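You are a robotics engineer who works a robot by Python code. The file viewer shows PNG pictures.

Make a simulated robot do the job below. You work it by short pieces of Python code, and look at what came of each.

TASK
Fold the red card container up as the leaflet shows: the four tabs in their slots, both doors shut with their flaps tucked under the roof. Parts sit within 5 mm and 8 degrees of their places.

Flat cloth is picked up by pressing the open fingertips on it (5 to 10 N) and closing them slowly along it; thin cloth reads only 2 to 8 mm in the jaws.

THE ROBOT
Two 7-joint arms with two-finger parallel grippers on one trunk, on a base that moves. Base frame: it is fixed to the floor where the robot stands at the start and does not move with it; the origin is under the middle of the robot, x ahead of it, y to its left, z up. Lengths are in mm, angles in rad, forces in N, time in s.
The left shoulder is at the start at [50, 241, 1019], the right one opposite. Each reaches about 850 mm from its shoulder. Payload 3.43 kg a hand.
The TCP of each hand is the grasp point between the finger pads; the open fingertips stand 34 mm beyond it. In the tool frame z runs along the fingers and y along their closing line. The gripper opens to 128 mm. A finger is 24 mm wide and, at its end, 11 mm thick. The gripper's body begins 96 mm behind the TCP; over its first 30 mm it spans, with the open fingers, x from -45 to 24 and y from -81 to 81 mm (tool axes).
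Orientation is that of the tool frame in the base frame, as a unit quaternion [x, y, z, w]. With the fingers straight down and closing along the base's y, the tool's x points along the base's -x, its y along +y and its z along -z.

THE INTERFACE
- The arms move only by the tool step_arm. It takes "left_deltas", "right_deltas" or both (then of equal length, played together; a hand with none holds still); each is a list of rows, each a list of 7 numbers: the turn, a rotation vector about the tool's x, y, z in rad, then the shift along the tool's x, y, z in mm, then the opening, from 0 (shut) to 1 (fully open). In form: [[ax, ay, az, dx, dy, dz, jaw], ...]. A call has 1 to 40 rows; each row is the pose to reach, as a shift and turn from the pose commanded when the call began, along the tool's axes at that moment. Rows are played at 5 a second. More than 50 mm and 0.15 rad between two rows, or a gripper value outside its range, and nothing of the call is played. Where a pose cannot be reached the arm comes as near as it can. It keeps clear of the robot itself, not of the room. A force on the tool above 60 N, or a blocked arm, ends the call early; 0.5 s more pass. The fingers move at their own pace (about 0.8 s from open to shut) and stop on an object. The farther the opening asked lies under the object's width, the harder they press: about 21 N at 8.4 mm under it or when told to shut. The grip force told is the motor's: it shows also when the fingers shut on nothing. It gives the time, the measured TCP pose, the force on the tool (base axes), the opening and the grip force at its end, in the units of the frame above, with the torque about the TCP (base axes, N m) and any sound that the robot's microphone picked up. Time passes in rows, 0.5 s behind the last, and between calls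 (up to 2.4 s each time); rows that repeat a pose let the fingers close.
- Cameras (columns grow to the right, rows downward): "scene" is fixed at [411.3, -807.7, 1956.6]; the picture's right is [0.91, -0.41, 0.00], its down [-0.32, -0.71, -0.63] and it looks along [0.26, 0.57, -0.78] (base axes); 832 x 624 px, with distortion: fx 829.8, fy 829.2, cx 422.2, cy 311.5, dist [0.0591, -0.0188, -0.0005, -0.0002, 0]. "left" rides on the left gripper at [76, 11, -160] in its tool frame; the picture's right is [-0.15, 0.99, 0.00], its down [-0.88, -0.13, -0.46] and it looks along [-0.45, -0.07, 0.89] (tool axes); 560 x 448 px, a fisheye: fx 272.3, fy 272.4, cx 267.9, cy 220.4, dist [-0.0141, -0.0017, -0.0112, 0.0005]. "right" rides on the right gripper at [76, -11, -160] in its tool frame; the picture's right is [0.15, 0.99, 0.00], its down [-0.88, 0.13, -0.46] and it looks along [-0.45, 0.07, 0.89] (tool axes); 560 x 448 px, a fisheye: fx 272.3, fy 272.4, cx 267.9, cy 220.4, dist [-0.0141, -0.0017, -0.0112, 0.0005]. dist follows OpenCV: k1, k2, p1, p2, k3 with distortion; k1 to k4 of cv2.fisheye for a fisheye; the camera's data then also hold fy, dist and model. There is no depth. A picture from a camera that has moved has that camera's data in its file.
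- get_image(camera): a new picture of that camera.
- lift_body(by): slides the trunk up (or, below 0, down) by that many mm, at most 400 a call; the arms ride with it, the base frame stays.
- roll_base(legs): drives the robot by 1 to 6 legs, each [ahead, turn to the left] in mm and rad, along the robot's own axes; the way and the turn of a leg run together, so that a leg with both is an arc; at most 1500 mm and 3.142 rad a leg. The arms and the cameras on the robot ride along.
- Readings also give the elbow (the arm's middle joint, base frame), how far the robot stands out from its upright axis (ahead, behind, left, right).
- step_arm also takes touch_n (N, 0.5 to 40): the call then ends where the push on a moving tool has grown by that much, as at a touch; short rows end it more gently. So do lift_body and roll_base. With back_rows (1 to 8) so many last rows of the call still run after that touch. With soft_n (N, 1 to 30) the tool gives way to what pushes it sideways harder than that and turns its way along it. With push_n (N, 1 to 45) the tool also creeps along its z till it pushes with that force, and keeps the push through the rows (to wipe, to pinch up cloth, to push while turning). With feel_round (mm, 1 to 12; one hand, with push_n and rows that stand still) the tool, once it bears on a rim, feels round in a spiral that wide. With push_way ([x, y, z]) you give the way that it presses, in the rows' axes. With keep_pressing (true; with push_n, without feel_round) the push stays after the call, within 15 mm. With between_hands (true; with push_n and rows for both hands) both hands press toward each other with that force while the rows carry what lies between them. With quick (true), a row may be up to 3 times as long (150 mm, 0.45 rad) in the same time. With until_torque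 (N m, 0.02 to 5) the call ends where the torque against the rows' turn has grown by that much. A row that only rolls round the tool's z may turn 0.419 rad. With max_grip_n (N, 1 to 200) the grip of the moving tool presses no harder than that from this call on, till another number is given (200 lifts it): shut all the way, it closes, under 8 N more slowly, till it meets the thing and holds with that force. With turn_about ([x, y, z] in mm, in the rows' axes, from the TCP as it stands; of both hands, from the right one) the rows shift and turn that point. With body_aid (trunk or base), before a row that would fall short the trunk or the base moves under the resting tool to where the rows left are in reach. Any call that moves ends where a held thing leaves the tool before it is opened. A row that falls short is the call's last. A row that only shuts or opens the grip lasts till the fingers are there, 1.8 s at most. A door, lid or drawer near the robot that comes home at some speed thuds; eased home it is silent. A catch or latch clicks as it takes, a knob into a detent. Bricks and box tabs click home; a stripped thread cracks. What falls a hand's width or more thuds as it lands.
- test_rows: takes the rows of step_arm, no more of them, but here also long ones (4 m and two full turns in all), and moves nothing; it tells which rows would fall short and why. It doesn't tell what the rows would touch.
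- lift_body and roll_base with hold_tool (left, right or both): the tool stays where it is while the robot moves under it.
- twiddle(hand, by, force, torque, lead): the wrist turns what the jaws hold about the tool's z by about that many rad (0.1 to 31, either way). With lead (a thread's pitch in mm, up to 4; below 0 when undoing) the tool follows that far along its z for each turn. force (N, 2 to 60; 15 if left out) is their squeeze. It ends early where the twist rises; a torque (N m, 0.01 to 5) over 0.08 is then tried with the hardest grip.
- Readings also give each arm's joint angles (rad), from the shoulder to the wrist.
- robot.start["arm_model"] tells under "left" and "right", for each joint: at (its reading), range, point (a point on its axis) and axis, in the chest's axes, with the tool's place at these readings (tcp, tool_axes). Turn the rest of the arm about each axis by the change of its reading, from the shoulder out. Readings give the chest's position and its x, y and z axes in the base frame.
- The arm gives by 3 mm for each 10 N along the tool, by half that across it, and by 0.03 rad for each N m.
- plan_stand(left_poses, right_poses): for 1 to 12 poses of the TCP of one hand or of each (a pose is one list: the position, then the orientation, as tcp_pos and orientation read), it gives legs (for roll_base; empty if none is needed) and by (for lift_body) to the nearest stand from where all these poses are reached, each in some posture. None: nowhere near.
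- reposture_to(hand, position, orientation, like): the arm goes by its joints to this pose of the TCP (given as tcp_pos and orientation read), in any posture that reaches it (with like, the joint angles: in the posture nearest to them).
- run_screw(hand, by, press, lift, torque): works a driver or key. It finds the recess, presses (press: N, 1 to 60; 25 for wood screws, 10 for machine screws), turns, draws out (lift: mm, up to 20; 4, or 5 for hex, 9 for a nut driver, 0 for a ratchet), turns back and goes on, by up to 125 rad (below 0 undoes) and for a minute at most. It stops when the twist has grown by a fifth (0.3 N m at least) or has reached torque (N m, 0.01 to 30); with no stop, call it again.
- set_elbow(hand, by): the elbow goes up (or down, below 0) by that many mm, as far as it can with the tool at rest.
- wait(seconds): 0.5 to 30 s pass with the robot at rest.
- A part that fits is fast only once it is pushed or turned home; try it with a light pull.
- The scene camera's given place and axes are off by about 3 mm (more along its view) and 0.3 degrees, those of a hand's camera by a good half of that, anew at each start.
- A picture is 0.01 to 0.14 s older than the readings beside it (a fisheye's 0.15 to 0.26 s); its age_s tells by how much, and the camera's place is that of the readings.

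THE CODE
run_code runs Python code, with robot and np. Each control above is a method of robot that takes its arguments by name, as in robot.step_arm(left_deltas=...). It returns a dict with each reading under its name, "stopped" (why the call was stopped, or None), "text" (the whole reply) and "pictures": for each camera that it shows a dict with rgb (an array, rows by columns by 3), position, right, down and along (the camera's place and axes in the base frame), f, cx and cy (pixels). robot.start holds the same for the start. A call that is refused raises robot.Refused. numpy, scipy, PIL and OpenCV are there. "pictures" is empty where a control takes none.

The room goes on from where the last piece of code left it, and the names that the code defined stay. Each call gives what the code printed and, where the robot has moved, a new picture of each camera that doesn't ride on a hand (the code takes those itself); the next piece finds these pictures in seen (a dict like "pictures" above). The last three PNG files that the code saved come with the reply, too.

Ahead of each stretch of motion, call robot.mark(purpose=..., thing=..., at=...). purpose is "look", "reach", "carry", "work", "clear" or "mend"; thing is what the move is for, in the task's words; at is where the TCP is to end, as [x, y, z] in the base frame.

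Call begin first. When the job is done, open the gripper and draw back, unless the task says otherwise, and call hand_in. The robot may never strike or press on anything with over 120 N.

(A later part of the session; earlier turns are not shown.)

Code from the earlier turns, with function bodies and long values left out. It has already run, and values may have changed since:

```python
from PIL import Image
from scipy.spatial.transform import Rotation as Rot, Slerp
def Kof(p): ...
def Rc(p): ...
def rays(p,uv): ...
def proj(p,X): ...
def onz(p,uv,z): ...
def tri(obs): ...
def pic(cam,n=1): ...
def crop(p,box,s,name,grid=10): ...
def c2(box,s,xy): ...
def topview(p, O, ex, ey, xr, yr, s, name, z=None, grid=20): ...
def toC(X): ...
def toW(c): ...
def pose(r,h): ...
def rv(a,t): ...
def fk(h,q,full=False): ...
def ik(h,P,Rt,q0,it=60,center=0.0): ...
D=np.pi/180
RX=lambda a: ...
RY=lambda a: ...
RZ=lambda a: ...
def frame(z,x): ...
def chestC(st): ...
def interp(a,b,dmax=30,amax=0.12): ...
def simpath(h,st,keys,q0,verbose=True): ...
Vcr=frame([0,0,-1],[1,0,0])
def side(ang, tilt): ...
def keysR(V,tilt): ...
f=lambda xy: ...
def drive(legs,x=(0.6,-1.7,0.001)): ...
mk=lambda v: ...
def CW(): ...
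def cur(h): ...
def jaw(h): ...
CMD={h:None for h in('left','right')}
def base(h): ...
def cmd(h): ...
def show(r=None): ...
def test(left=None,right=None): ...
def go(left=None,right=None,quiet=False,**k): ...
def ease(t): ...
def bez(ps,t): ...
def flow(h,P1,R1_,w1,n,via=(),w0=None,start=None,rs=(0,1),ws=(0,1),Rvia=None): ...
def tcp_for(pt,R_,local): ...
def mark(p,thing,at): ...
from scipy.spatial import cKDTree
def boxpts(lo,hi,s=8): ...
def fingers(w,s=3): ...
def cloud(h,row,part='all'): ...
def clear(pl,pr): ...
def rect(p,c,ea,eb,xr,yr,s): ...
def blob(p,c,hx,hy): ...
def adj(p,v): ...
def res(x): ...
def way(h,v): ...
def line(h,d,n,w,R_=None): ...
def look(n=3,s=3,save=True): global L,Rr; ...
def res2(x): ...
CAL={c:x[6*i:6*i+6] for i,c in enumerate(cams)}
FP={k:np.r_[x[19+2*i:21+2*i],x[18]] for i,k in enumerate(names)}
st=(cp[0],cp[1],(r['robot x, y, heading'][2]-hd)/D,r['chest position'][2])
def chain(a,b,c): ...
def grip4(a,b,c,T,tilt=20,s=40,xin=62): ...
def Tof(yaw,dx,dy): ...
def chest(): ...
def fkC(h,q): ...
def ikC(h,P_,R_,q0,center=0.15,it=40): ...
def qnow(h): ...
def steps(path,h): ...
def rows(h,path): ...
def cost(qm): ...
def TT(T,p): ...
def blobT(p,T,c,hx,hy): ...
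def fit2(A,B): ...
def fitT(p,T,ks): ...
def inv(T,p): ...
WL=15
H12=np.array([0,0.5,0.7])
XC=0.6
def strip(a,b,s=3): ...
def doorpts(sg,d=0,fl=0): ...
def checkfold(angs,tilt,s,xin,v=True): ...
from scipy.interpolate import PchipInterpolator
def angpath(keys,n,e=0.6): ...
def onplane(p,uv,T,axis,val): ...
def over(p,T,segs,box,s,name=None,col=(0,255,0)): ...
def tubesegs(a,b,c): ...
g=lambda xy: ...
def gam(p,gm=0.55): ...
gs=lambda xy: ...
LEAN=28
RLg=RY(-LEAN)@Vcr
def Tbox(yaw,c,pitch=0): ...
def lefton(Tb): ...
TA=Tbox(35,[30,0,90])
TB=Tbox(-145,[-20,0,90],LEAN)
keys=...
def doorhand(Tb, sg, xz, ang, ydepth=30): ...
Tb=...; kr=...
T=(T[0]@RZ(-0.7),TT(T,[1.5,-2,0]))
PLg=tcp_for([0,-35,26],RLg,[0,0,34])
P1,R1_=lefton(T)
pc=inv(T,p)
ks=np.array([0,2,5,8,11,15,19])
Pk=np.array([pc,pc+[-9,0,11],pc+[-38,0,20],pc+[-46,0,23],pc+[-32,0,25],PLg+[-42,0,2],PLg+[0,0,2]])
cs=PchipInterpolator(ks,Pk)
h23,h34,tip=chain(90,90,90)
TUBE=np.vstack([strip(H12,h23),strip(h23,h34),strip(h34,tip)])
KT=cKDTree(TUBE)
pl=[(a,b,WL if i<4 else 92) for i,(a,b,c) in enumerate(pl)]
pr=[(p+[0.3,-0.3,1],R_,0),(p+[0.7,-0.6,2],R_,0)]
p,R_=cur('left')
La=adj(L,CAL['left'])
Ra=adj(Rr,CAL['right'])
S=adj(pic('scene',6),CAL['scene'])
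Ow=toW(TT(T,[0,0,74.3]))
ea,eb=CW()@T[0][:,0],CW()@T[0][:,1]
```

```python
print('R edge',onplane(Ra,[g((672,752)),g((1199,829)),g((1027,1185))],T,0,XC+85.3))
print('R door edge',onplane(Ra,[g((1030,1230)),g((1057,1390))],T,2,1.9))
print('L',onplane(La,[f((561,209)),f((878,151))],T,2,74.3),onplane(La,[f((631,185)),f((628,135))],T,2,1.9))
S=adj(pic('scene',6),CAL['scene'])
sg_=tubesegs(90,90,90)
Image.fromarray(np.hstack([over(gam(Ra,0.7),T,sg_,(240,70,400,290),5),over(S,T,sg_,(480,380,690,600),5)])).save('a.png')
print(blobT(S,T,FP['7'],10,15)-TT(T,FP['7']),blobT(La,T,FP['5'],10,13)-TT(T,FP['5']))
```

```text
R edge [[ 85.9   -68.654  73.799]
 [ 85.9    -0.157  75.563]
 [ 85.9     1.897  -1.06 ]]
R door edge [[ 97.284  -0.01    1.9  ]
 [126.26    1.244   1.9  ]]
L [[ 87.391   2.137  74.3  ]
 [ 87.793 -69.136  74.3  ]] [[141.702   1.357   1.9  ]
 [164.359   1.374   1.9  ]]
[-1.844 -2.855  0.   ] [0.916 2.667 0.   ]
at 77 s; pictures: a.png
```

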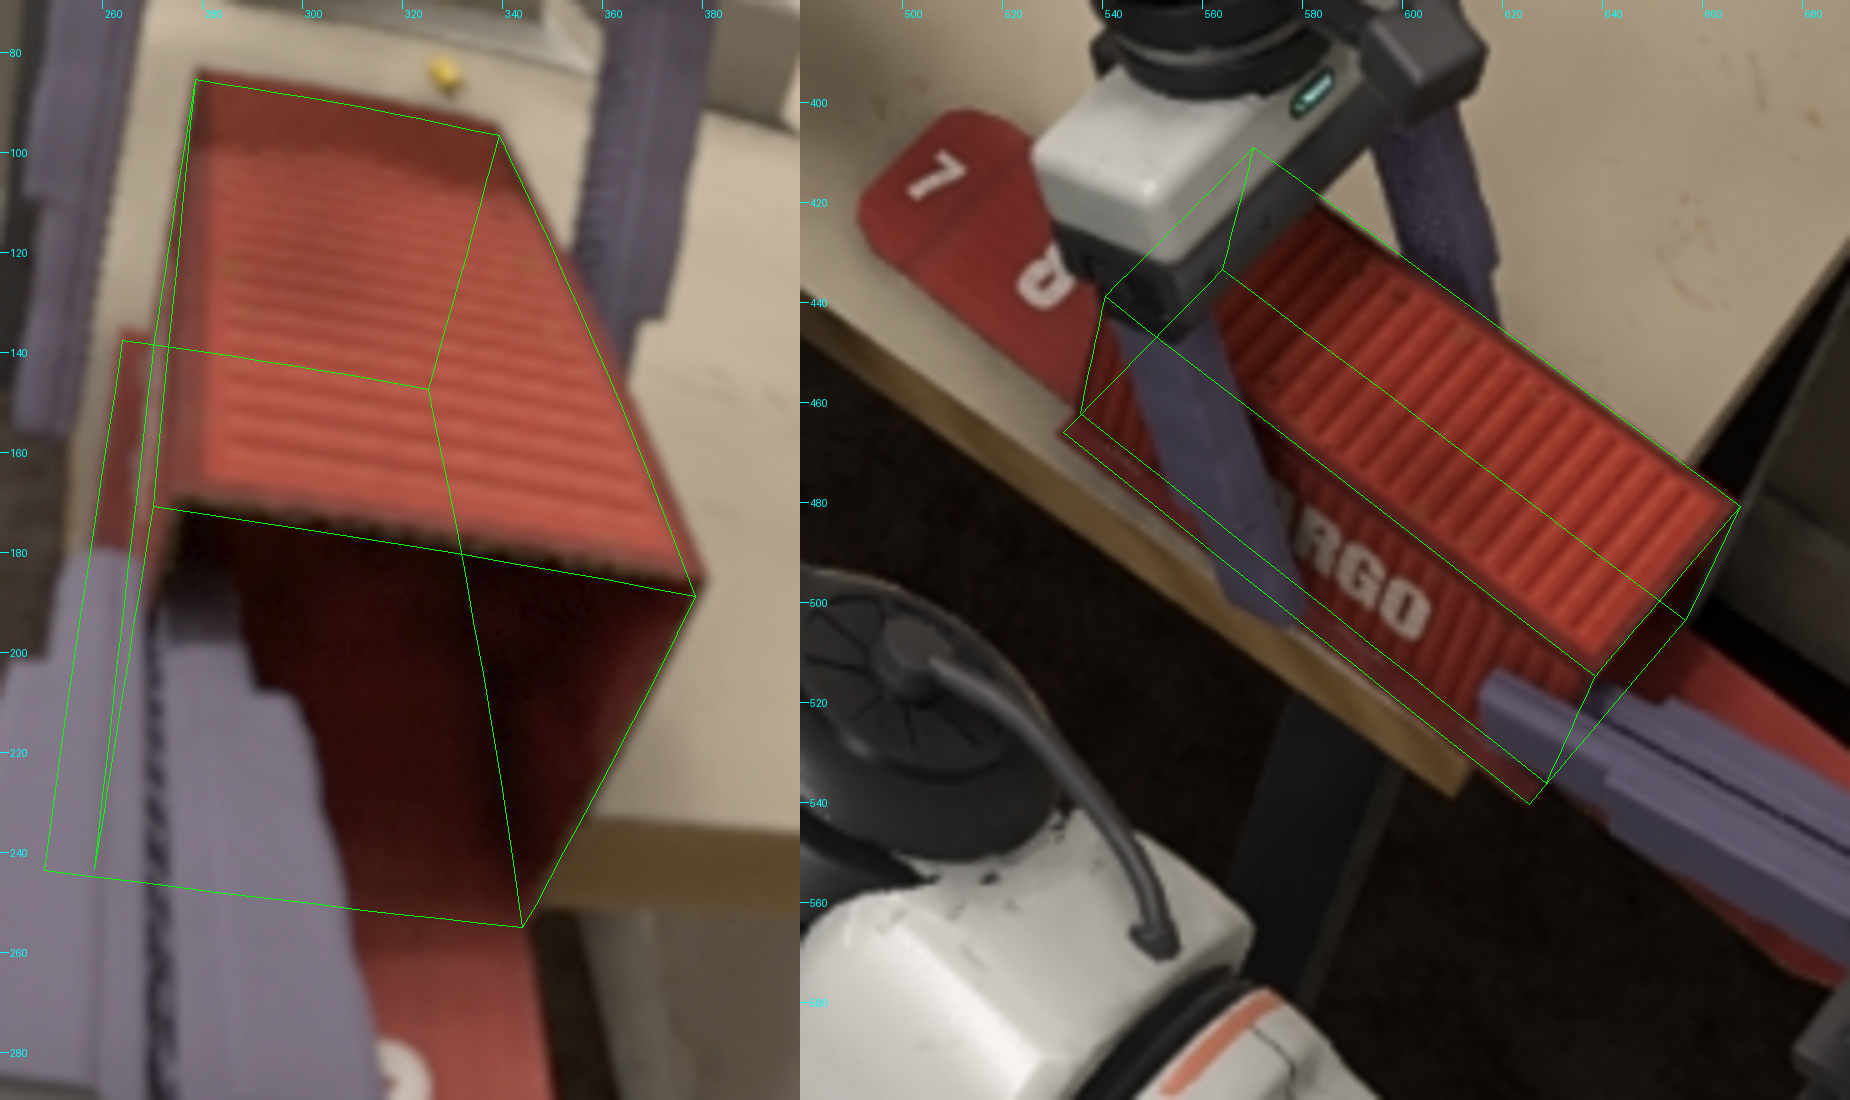

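```python
T=(T[0]@RZ(0.9),TT(T,[-0.5,0,0]))
P1,R1_=lefton(T);CMD['left']=None
pl=flow('left',P1,R1_,84,3,w0=92)+[(P1,R1_,0)]
go(left=pl,max_grip_n=10)
p,R_=cur('left');print('left tip centre',inv(T,p+34*R_[:,2]),T[0].T@R_[:,1])
def doorkeys(Tb,sg): return [('pre',*doorhand(Tb,sg,(88,0),0,-10)),('pin',*doorhand(Tb,sg,(88,0),0)),('f50',*doorhand(Tb,sg,(81,15),50)),('f100',*doorhand(Tb,sg,(65,19),100)),('under',*doorhand(Tb,sg,(60,12),0)),('shut',*doorhand(Tb,sg,(14,60),0))]
for yaw,c in((45,[80,20,90]),(55,[70,0,90]),(65,[70,-30,90]),(55,[100,-20,90])):
    TA=Tbox(yaw,c);TB=Tbox(yaw-180,np.array(c)+[-40,25,0],20)
    a=simpath('right',st,kr[:1]+doorkeys(TA,1)+doorkeys(TB,-1),qnow('right'),False)
    b=simpath('left',st,[('A',*lefton(TA)),('mid',*lefton(Tbox(yaw-90,c,10))),('B',*lefton(TB))],qnow('left'),False)
    print(yaw,c,np.array(a).T.round(2),np.array(b).T.round(2))
```

```text
t 78.7 stopped: None
 left  [144.4 -69.3  55.8] z [ 0.469 -0.019 -0.883] x [ 0.882 -0.046  0.469] F [-0.9  1.  -0.1] T [-0.02  0.02  0.03] w 71.7 g 10.1
       q [ 1.82 -0.12 -1.87  1.61 -1.4   0.76  0.13] elb [-251.  -43.  355.]
 right [ 256.4 -110.2   43.1] z [-0.944  0.049 -0.327] x [-0.326  0.029  0.945] F [1.1 0.4 3.2] T [0.15 0.1  0.03] w 0.9 g 21.1
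       q [ 1.04  1.6  -1.6   1.68 -0.3   1.33 -2.07] elb [ 468. -374.  280.]
  > left joints allow a turn about the tool's z of: [3.142, -2.967]
left tip centre [ -1.682 -35.14   25.771] [ 0.006 -1.    -0.005]
45 [80, 20, 90] [[0.01 0.01 0.   0.   0.02 0.01 0.01 0.01 0.   0.   0.03 0.02 0.02]
 [0.54 0.53 0.87 0.81 0.43 0.61 0.47 0.57 0.69 0.64 0.39 0.55 0.33]] [[0.02 0.03 0.04]
 [0.33 0.29 0.15]]
55 [70, 0, 90] [[0.01 0.01 0.   0.   0.01 0.   0.01 0.   0.   0.   0.01 0.   0.01]
 [0.54 0.53 0.99 0.93 0.69 0.84 0.57 0.69 0.83 0.77 0.62 0.7  0.43]] [[0.02 0.01 0.04]
 [0.32 0.4  0.24]]
65 [70, -30, 90] [[0.01 0.01 0.   0.   0.   0.   0.   0.   0.   0.   0.   0.   0.01]
 [0.54 0.53 0.98 1.01 0.83 0.93 0.66 0.8  0.94 0.87 0.71 0.8  0.51]] [[0.02 0.01 0.03]
 [0.31 0.37 0.29]]
55 [100, -20, 90] [[0.01 0.01 0.   0.   0.01 0.   0.01 0.   0.   0.   0.02 0.01 0.01]
 [0.54 0.52 0.98 0.94 0.65 0.84 0.58 0.7  0.82 0.76 0.5  0.68 0.42]] [[0.02 0.02 0.04]
 [0.3  0.31 0.15]]
at 79 s; pictures: scene
```

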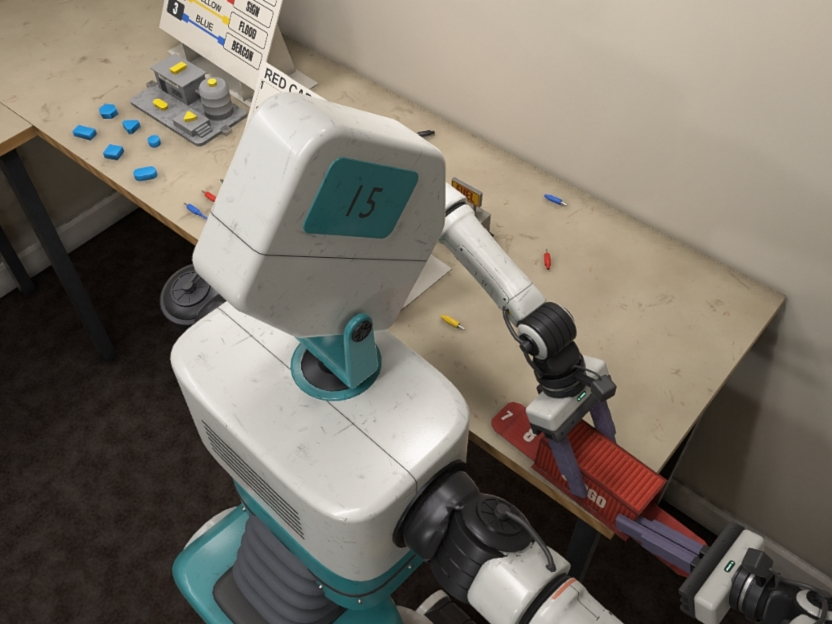

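```python
p,R_=cur('left');PLg=inv(T,p);RLg=T[0].T@R_
def boxof(P_,R_): Rb=R_@RLg.T;return Rb,P_-Rb@PLg
CMD['left']=None;CMD['right']=None
TA=Tbox(55,[70,0,90])
FLOOR=strip(np.array([0,-78.7,0.7]),H12)
def boxcloud(d6=(0,0),d8=(0,0)): return np.vstack([TUBE,FLOOR,*doorpts(1,*d6),*doorpts(-1,*d8)])
p,R_=cmd('right')
Pp,Rp=doorhand(TA,1,(88,0),0,-12)
pr=[(p,R_,20)]+flow('right',Pp,Rp,20,25,via=[p-90*R_[:,2],p-120*R_[:,2]+[0,60,0],Pp-90*Rp[:,2]],w0=20,rs=(0.1,1))
pL,RL_=cmd('left')
pl=[(pL,RL_,0)]*6+flow('left',*lefton(TA),0,16,via=[pL+[-35,25,50]],w0=0)
BC=boxcloud();KB=cKDTree(BC);pl_=pl+[pl[-1]]*(len(pr)-len(pl))
print([round(KB.query(inv(boxof(a[0],a[1]),cloud('right',b)))[0].min()) for a,b in zip(pl_,pr)])
clear(pl,pr);print(steps(pl,'left'),steps(pr,'right'));test(pl_,pr)
```

```text
[9, 9, 9, 8, 7, 12, 21, 31, 30, 27, 23, 21, 23, 29, 34, 40, 46, 50, 53, 53, 51, 47, 36, 27, 20, 16]
clear hh,leafL,leafR,bodyL,bodyR,zL,zR [ 52.9 241.9 483.7 126.8 999.   20.1  20.4] [ 0 21 25  0  0  0  0]
(np.float64(11.76615264035341), np.float64(0.08833844879027265)) (np.float64(17.744222939657085), np.float64(0.10861161267632471))
TEST every row is in reach
at 79 s; pictures: scene
```

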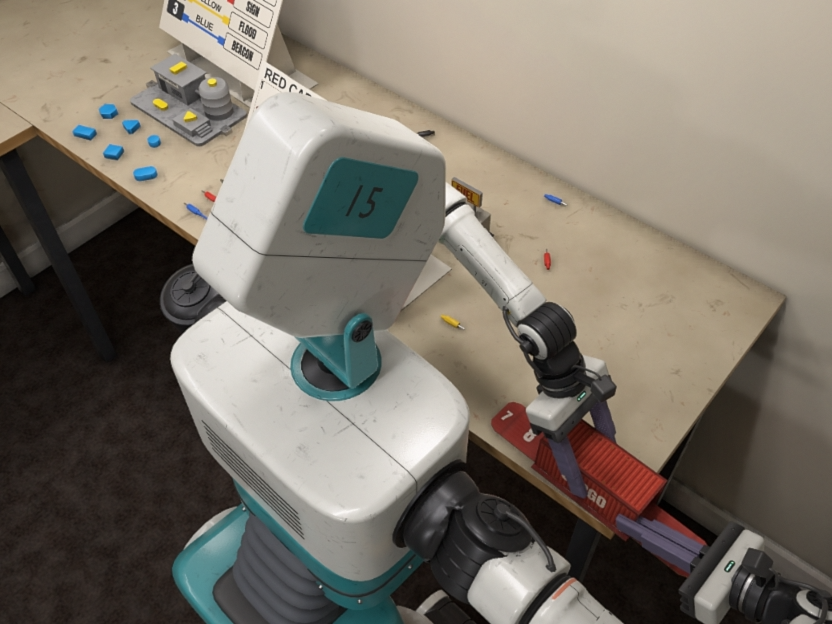

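```python
mark('reach','flap 5',Pp)
go(pl,pr)
def state(n=4):
    global La,Ra,S,Tb
    look(n,save=False);La=adj(L,CAL['left']);Ra=adj(Rr,CAL['right']);S=adj(pic('scene',n),CAL['scene']);Tb=boxof(*cur('left'))
def doorsegs(sg,d,fl):
    h=np.array([XC+sg*86,0,0.7]);u=np.array([sg*np.cos(d*D),0,np.sin(d*D)]);v=np.array([sg*np.cos((d+fl)*D),0,np.sin((d+fl)*D)]);K=h+68.5*u;Y=lambda y:np.array([0,y,0])
    return [(h+Y(-1),K+Y(-1)),(h+Y(-67.2),K+Y(-67.2)),(K+Y(-1),K+Y(-67.2)),(K+Y(-1),K+12*v+Y(-1)),(K+Y(-67.2),K+12*v+Y(-67.2)),(K+28.5*v+Y(-14),K+28.5*v+Y(-54))]
state()
sg_=tubesegs(90,90,90)+doorsegs(1,0,0)+doorsegs(-1,0,0)
over(gam(Ra,0.7),Tb,sg_,(0,0,560,448),3,'R.png');over(gam(La,0.7),Tb,sg_,(100,0,400,300),4,'L.png');over(S,Tb,sg_,(430,280,730,520),5,'S.png')
```

```text
t 85.5 stopped: None
 left  [ 62.1 -13.2 146.3] z [ 0.266  0.386 -0.883] x [0.507 0.723 0.469] F [ 0.7  0.1 -1. ] T [-0.03  0.06  0.01] w 72.0 g 10.4
       q [ 2.27 -0.05 -1.92  1.84 -1.46  0.92  1.34] elb [-274.  -96.  480.]
 right [235.1  97.7  86.7] z [-0.816  0.577 -0.011] x [0.577 0.817 0.002] F [ 0.3 -0.6  0. ] T [-0.    0.02  0.  ] w 19.9 g 0.1
       q [ 1.1   1.31 -1.63  1.52  0.35  0.89 -0.68] elb [ 457. -297.  243.]
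  > left joints allow a turn about the tool's z of: [4.363, -1.92]
  > right joints allow a turn about the tool's z of: [3.84, -2.443]
at 86 s; pictures: scene, R.png, L.png, S.png
```

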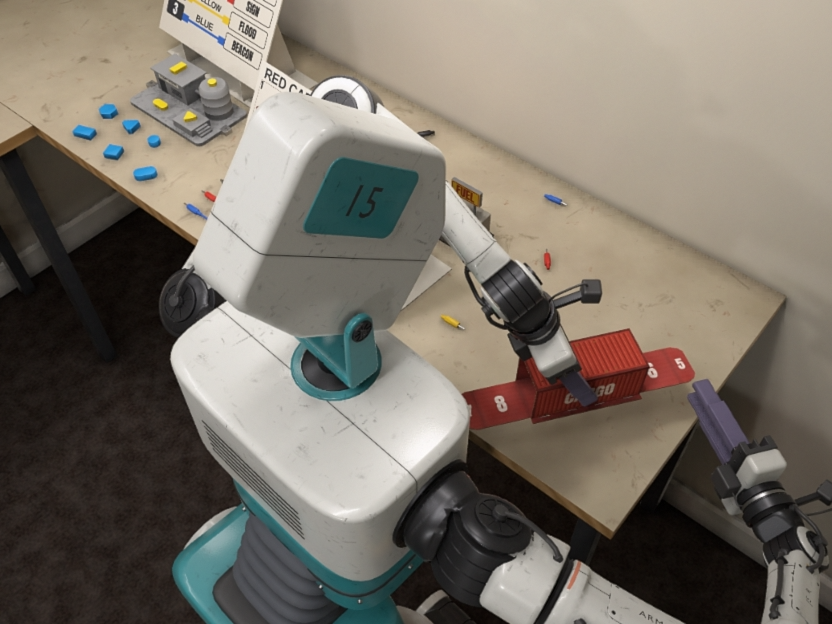

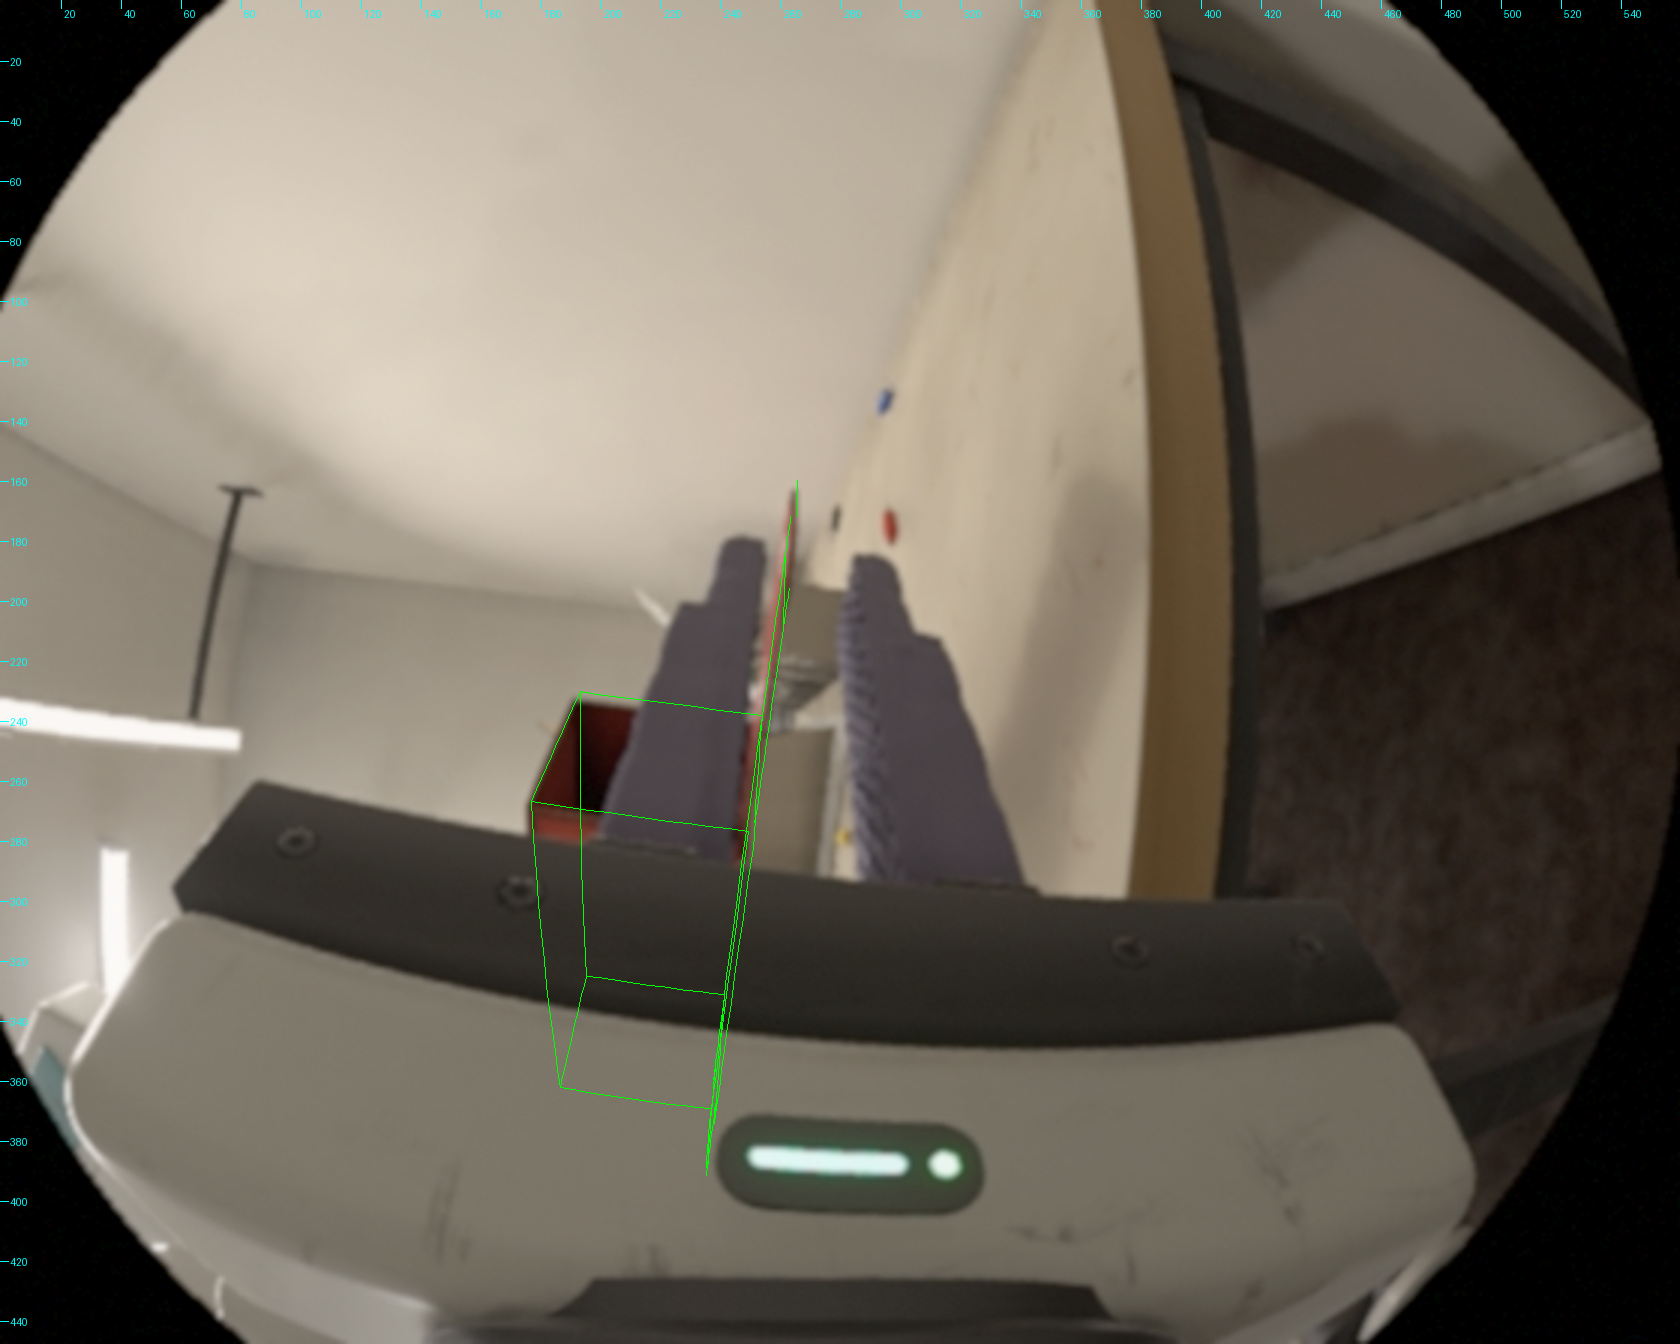

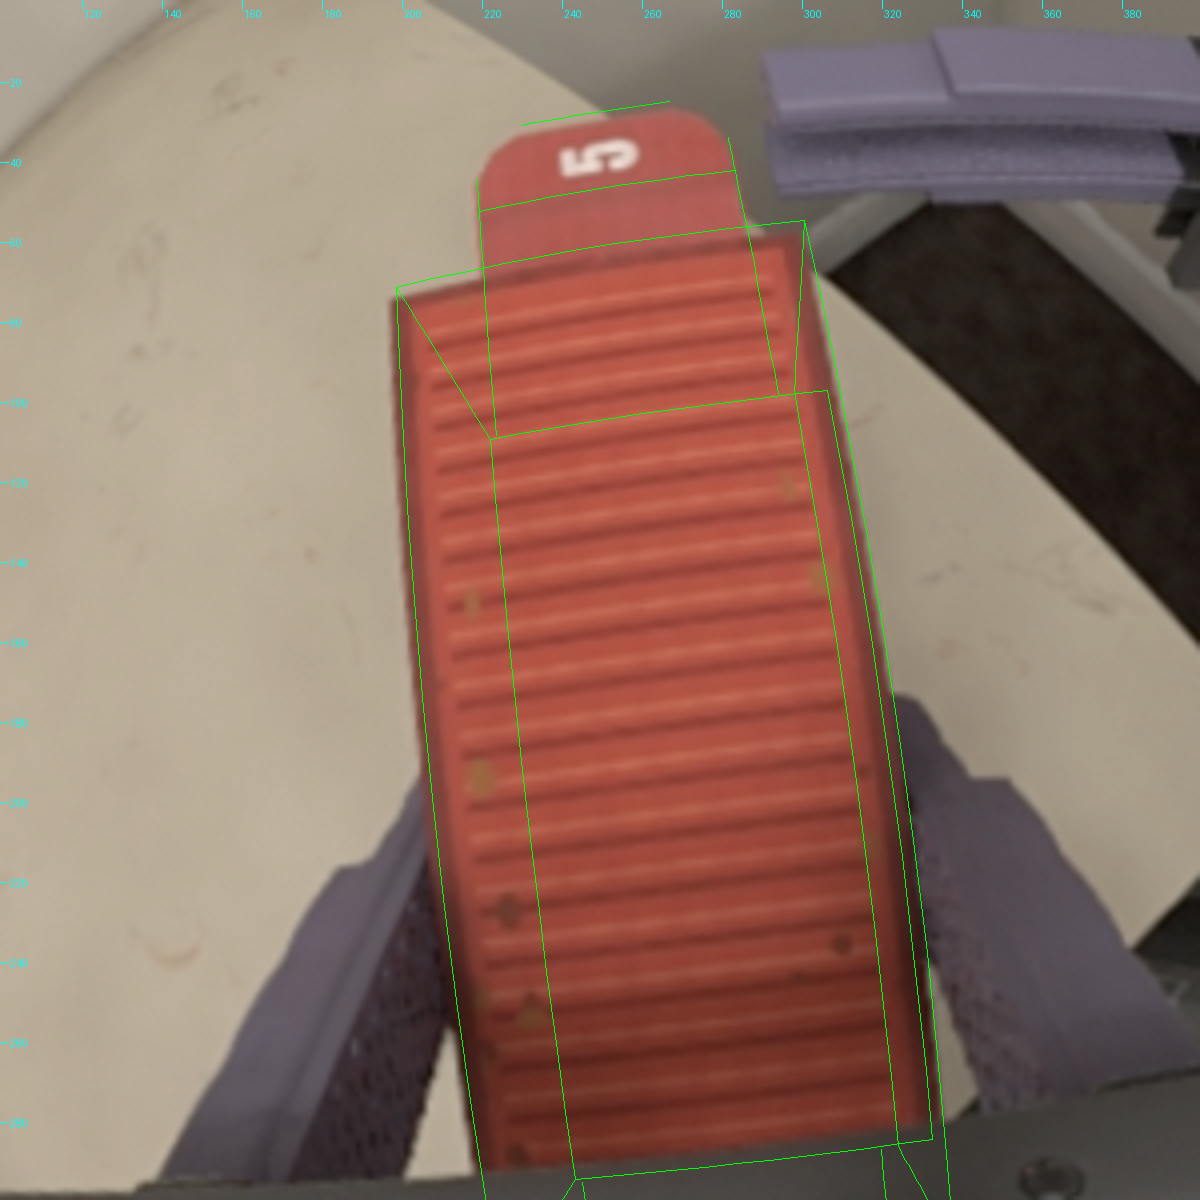

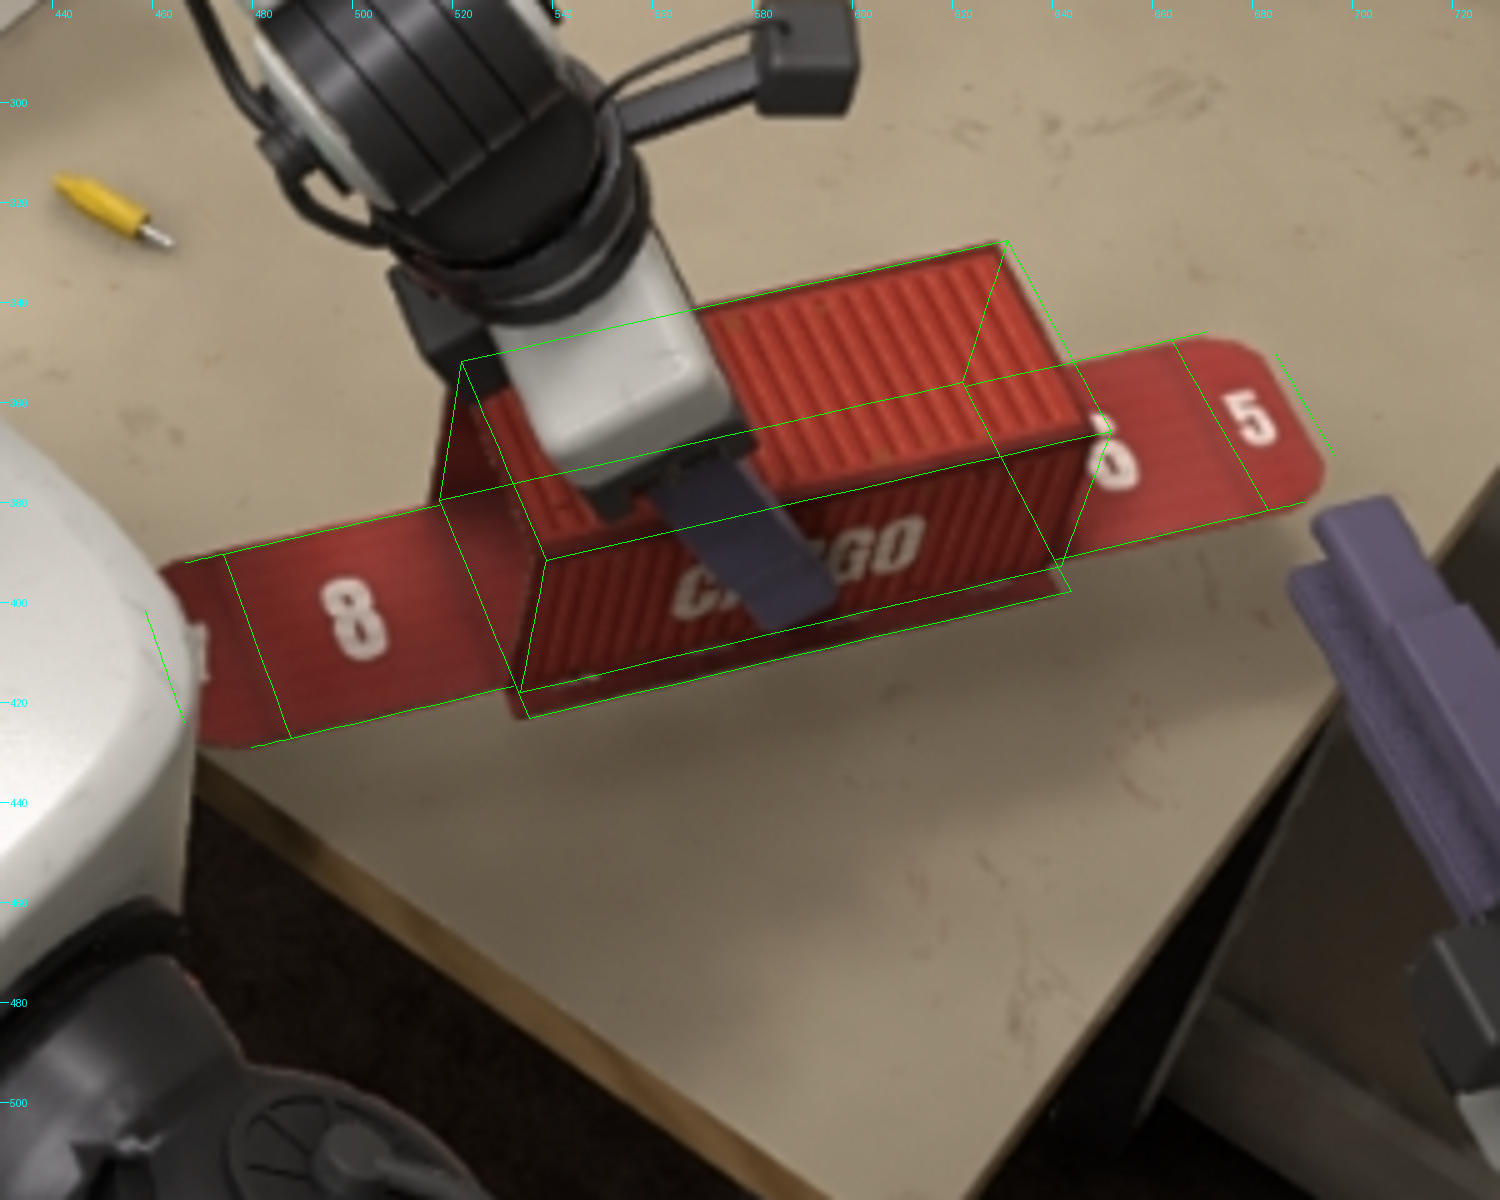

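```python
PLg=PLg+[2,0,0];Tb=boxof(*cur('left'))
def handin(sg):
    p,R_=cur('right');t=inv(Tb,p+34*R_[:,2]);x_=Tb[0].T@R_[:,0]
    o=dict(xz=np.array([sg*(t[0]-XC)-86,t[2]-0.7]).round(1),ang=round(np.arctan2(x_[2],sg*x_[0])/D,1),depth=round(33.1+sg*(t[1]+34.1),1),w=jaw('right'));print('hand',o);return o
handin(1)
e2=lambda a:np.array([np.cos(a*D),np.sin(a*D)])
def flappose(Tb,sg,a): return doorhand(Tb,sg,np.array([68.5,0])+19.5*e2(a),a)
CMD['right']=None
P1,R1_=flappose(Tb,1,0)
pr=flow('right',P1,R1_,14,6,via=[P1-30*R1_[:,2]],w0=20,ws=(0.5,0.6))
mark('reach','flap 5',P1)
go(right=pr,quiet=True);handin(1)
CMD['right']=None
pr=[(*cmd('right'),0)]+[(*flappose(Tb,1,100*(0.6*ease(i/17)+0.4*i/17)),0) for i in range(1,18)]
pr+=[(*pr[-1][:2],36)]
print(steps(pr,'right'))
mark('work','step 5: fold flap 5 up',pr[-1][0])
go(right=pr,max_grip_n=4)
state();handin(1)
def views(sg,d,fl,other=(0,0)):
    s_=tubesegs(90,90,90)+doorsegs(sg,d,fl)
    c=toW(TT(Tb,[sg*115,-35,38]));out=[]
    for p_,hw,s in((gam(Ra,0.7),90,5),(S,50,9)):
        u,v=proj(p_,c)[0].round().astype(int);out.append(over(p_,Tb,s_,(int(u-hw),int(v-hw),int(u+hw),int(v+hw)),s))
    Image.fromarray(np.hstack(out)).save('a.png');over(gam(La,0.7),Tb,s_,(170,0,370,130),6,'L.png')
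views(1,0,80)
```

```text
hand {'xz': array([88.2, -5. ]), 'ang': np.float64(0.1), 'depth': np.float64(-11.4), 'w': 19.9}
hand {'xz': array([86.6,  0.1]), 'ang': np.float64(0.2), 'depth': np.float64(31.5), 'w': 13.9}
(np.float64(2.68283009148424), np.float64(0.137689770718058))
t 93.4 stopped: None
 left  [ 61.9 -13.2 146.3] z [ 0.265  0.385 -0.884] x [0.506 0.725 0.467] F [-0.5 -0.4  0.7] T [-0.01  0.04  0.05] w 71.5 g 9.8
       q [ 2.27 -0.05 -1.93  1.83 -1.46  0.92  1.34] elb [-276.  -98.  480.]
 right [188.4 102.2 112.4] z [-0.815  0.579 -0.001] x [-0.098 -0.135  0.986] F [1.5 0.1 0.2] T [ 0.01 -0.03  0.  ] w 36.4 g 0.6
       q [ 0.85  1.29 -1.26  1.67  0.22  0.71 -2.32] elb [ 454. -304.  221.]
  > right joints allow a turn about the tool's z of: [5.76, -1.571]
hand {'xz': array([65.2, 21.5]), 'ang': np.float64(99.7), 'depth': np.float64(28.8), 'w': 36.4}
at 93 s; pictures: scene, a.png, L.png
```

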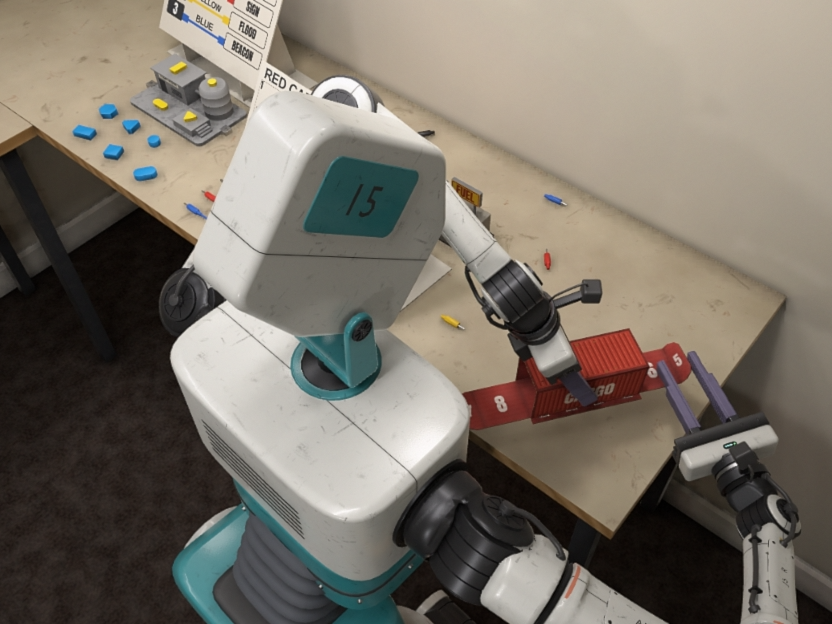

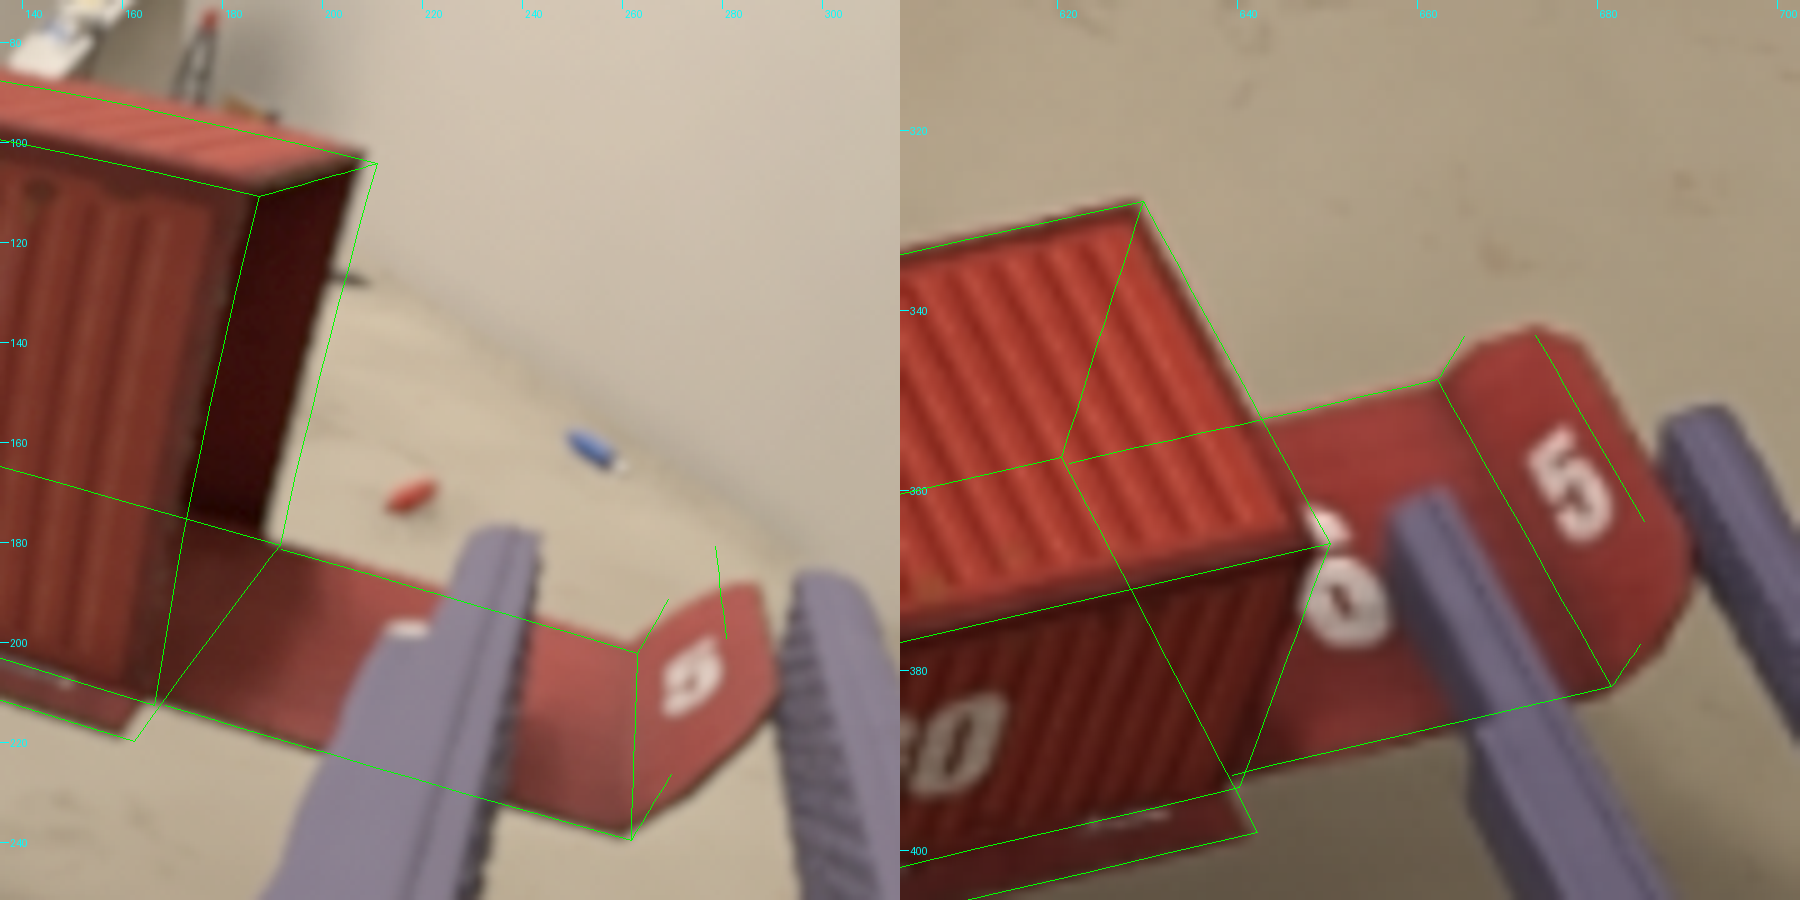

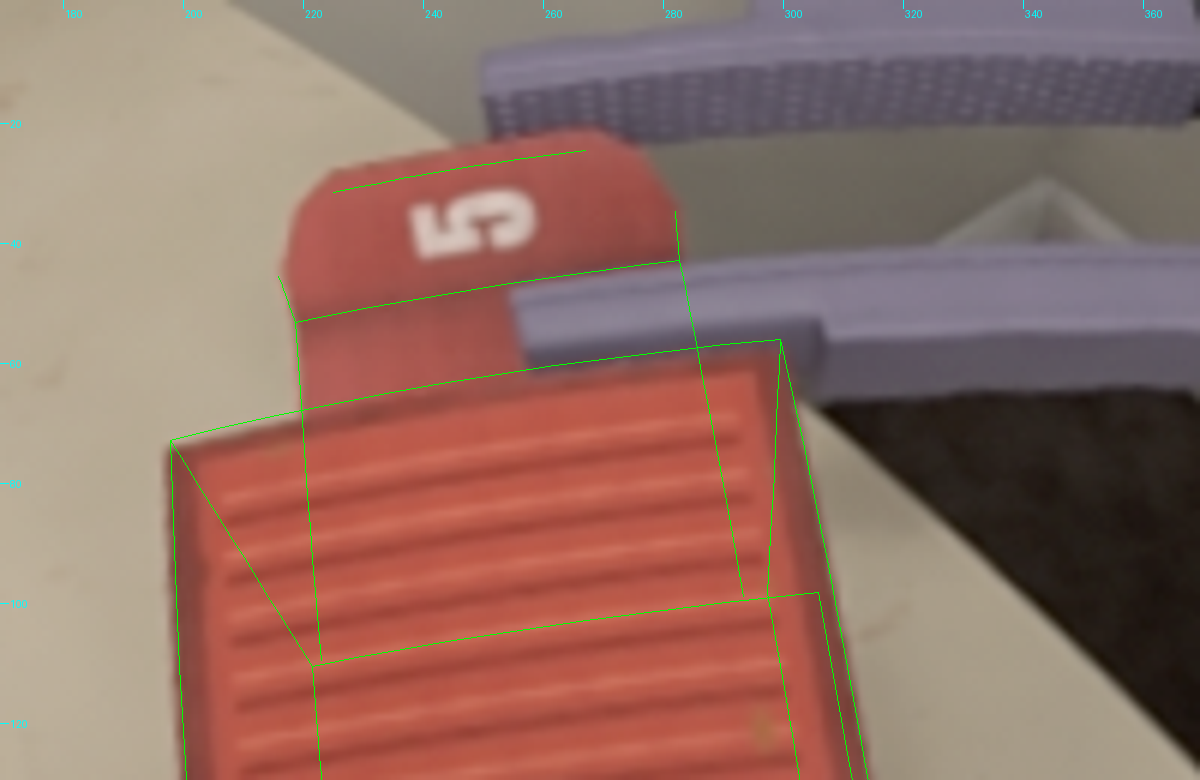

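```python
pr=[(*doorhand(Tb,1,(66+2*i,20.5),99-i*1.0),56) for i in range(1,4)]
mark('reach','door 6',doorhand(Tb,1,(60,22),0)[0])
go(right=pr,quiet=True);state();handin(1);views(1,0,60)
```

```text
hand {'xz': array([71.2, 20.9]), 'ang': np.float64(95.9), 'depth': np.float64(28.9), 'w': 56.6}
at 94 s; pictures: scene, a.png, L.png
```

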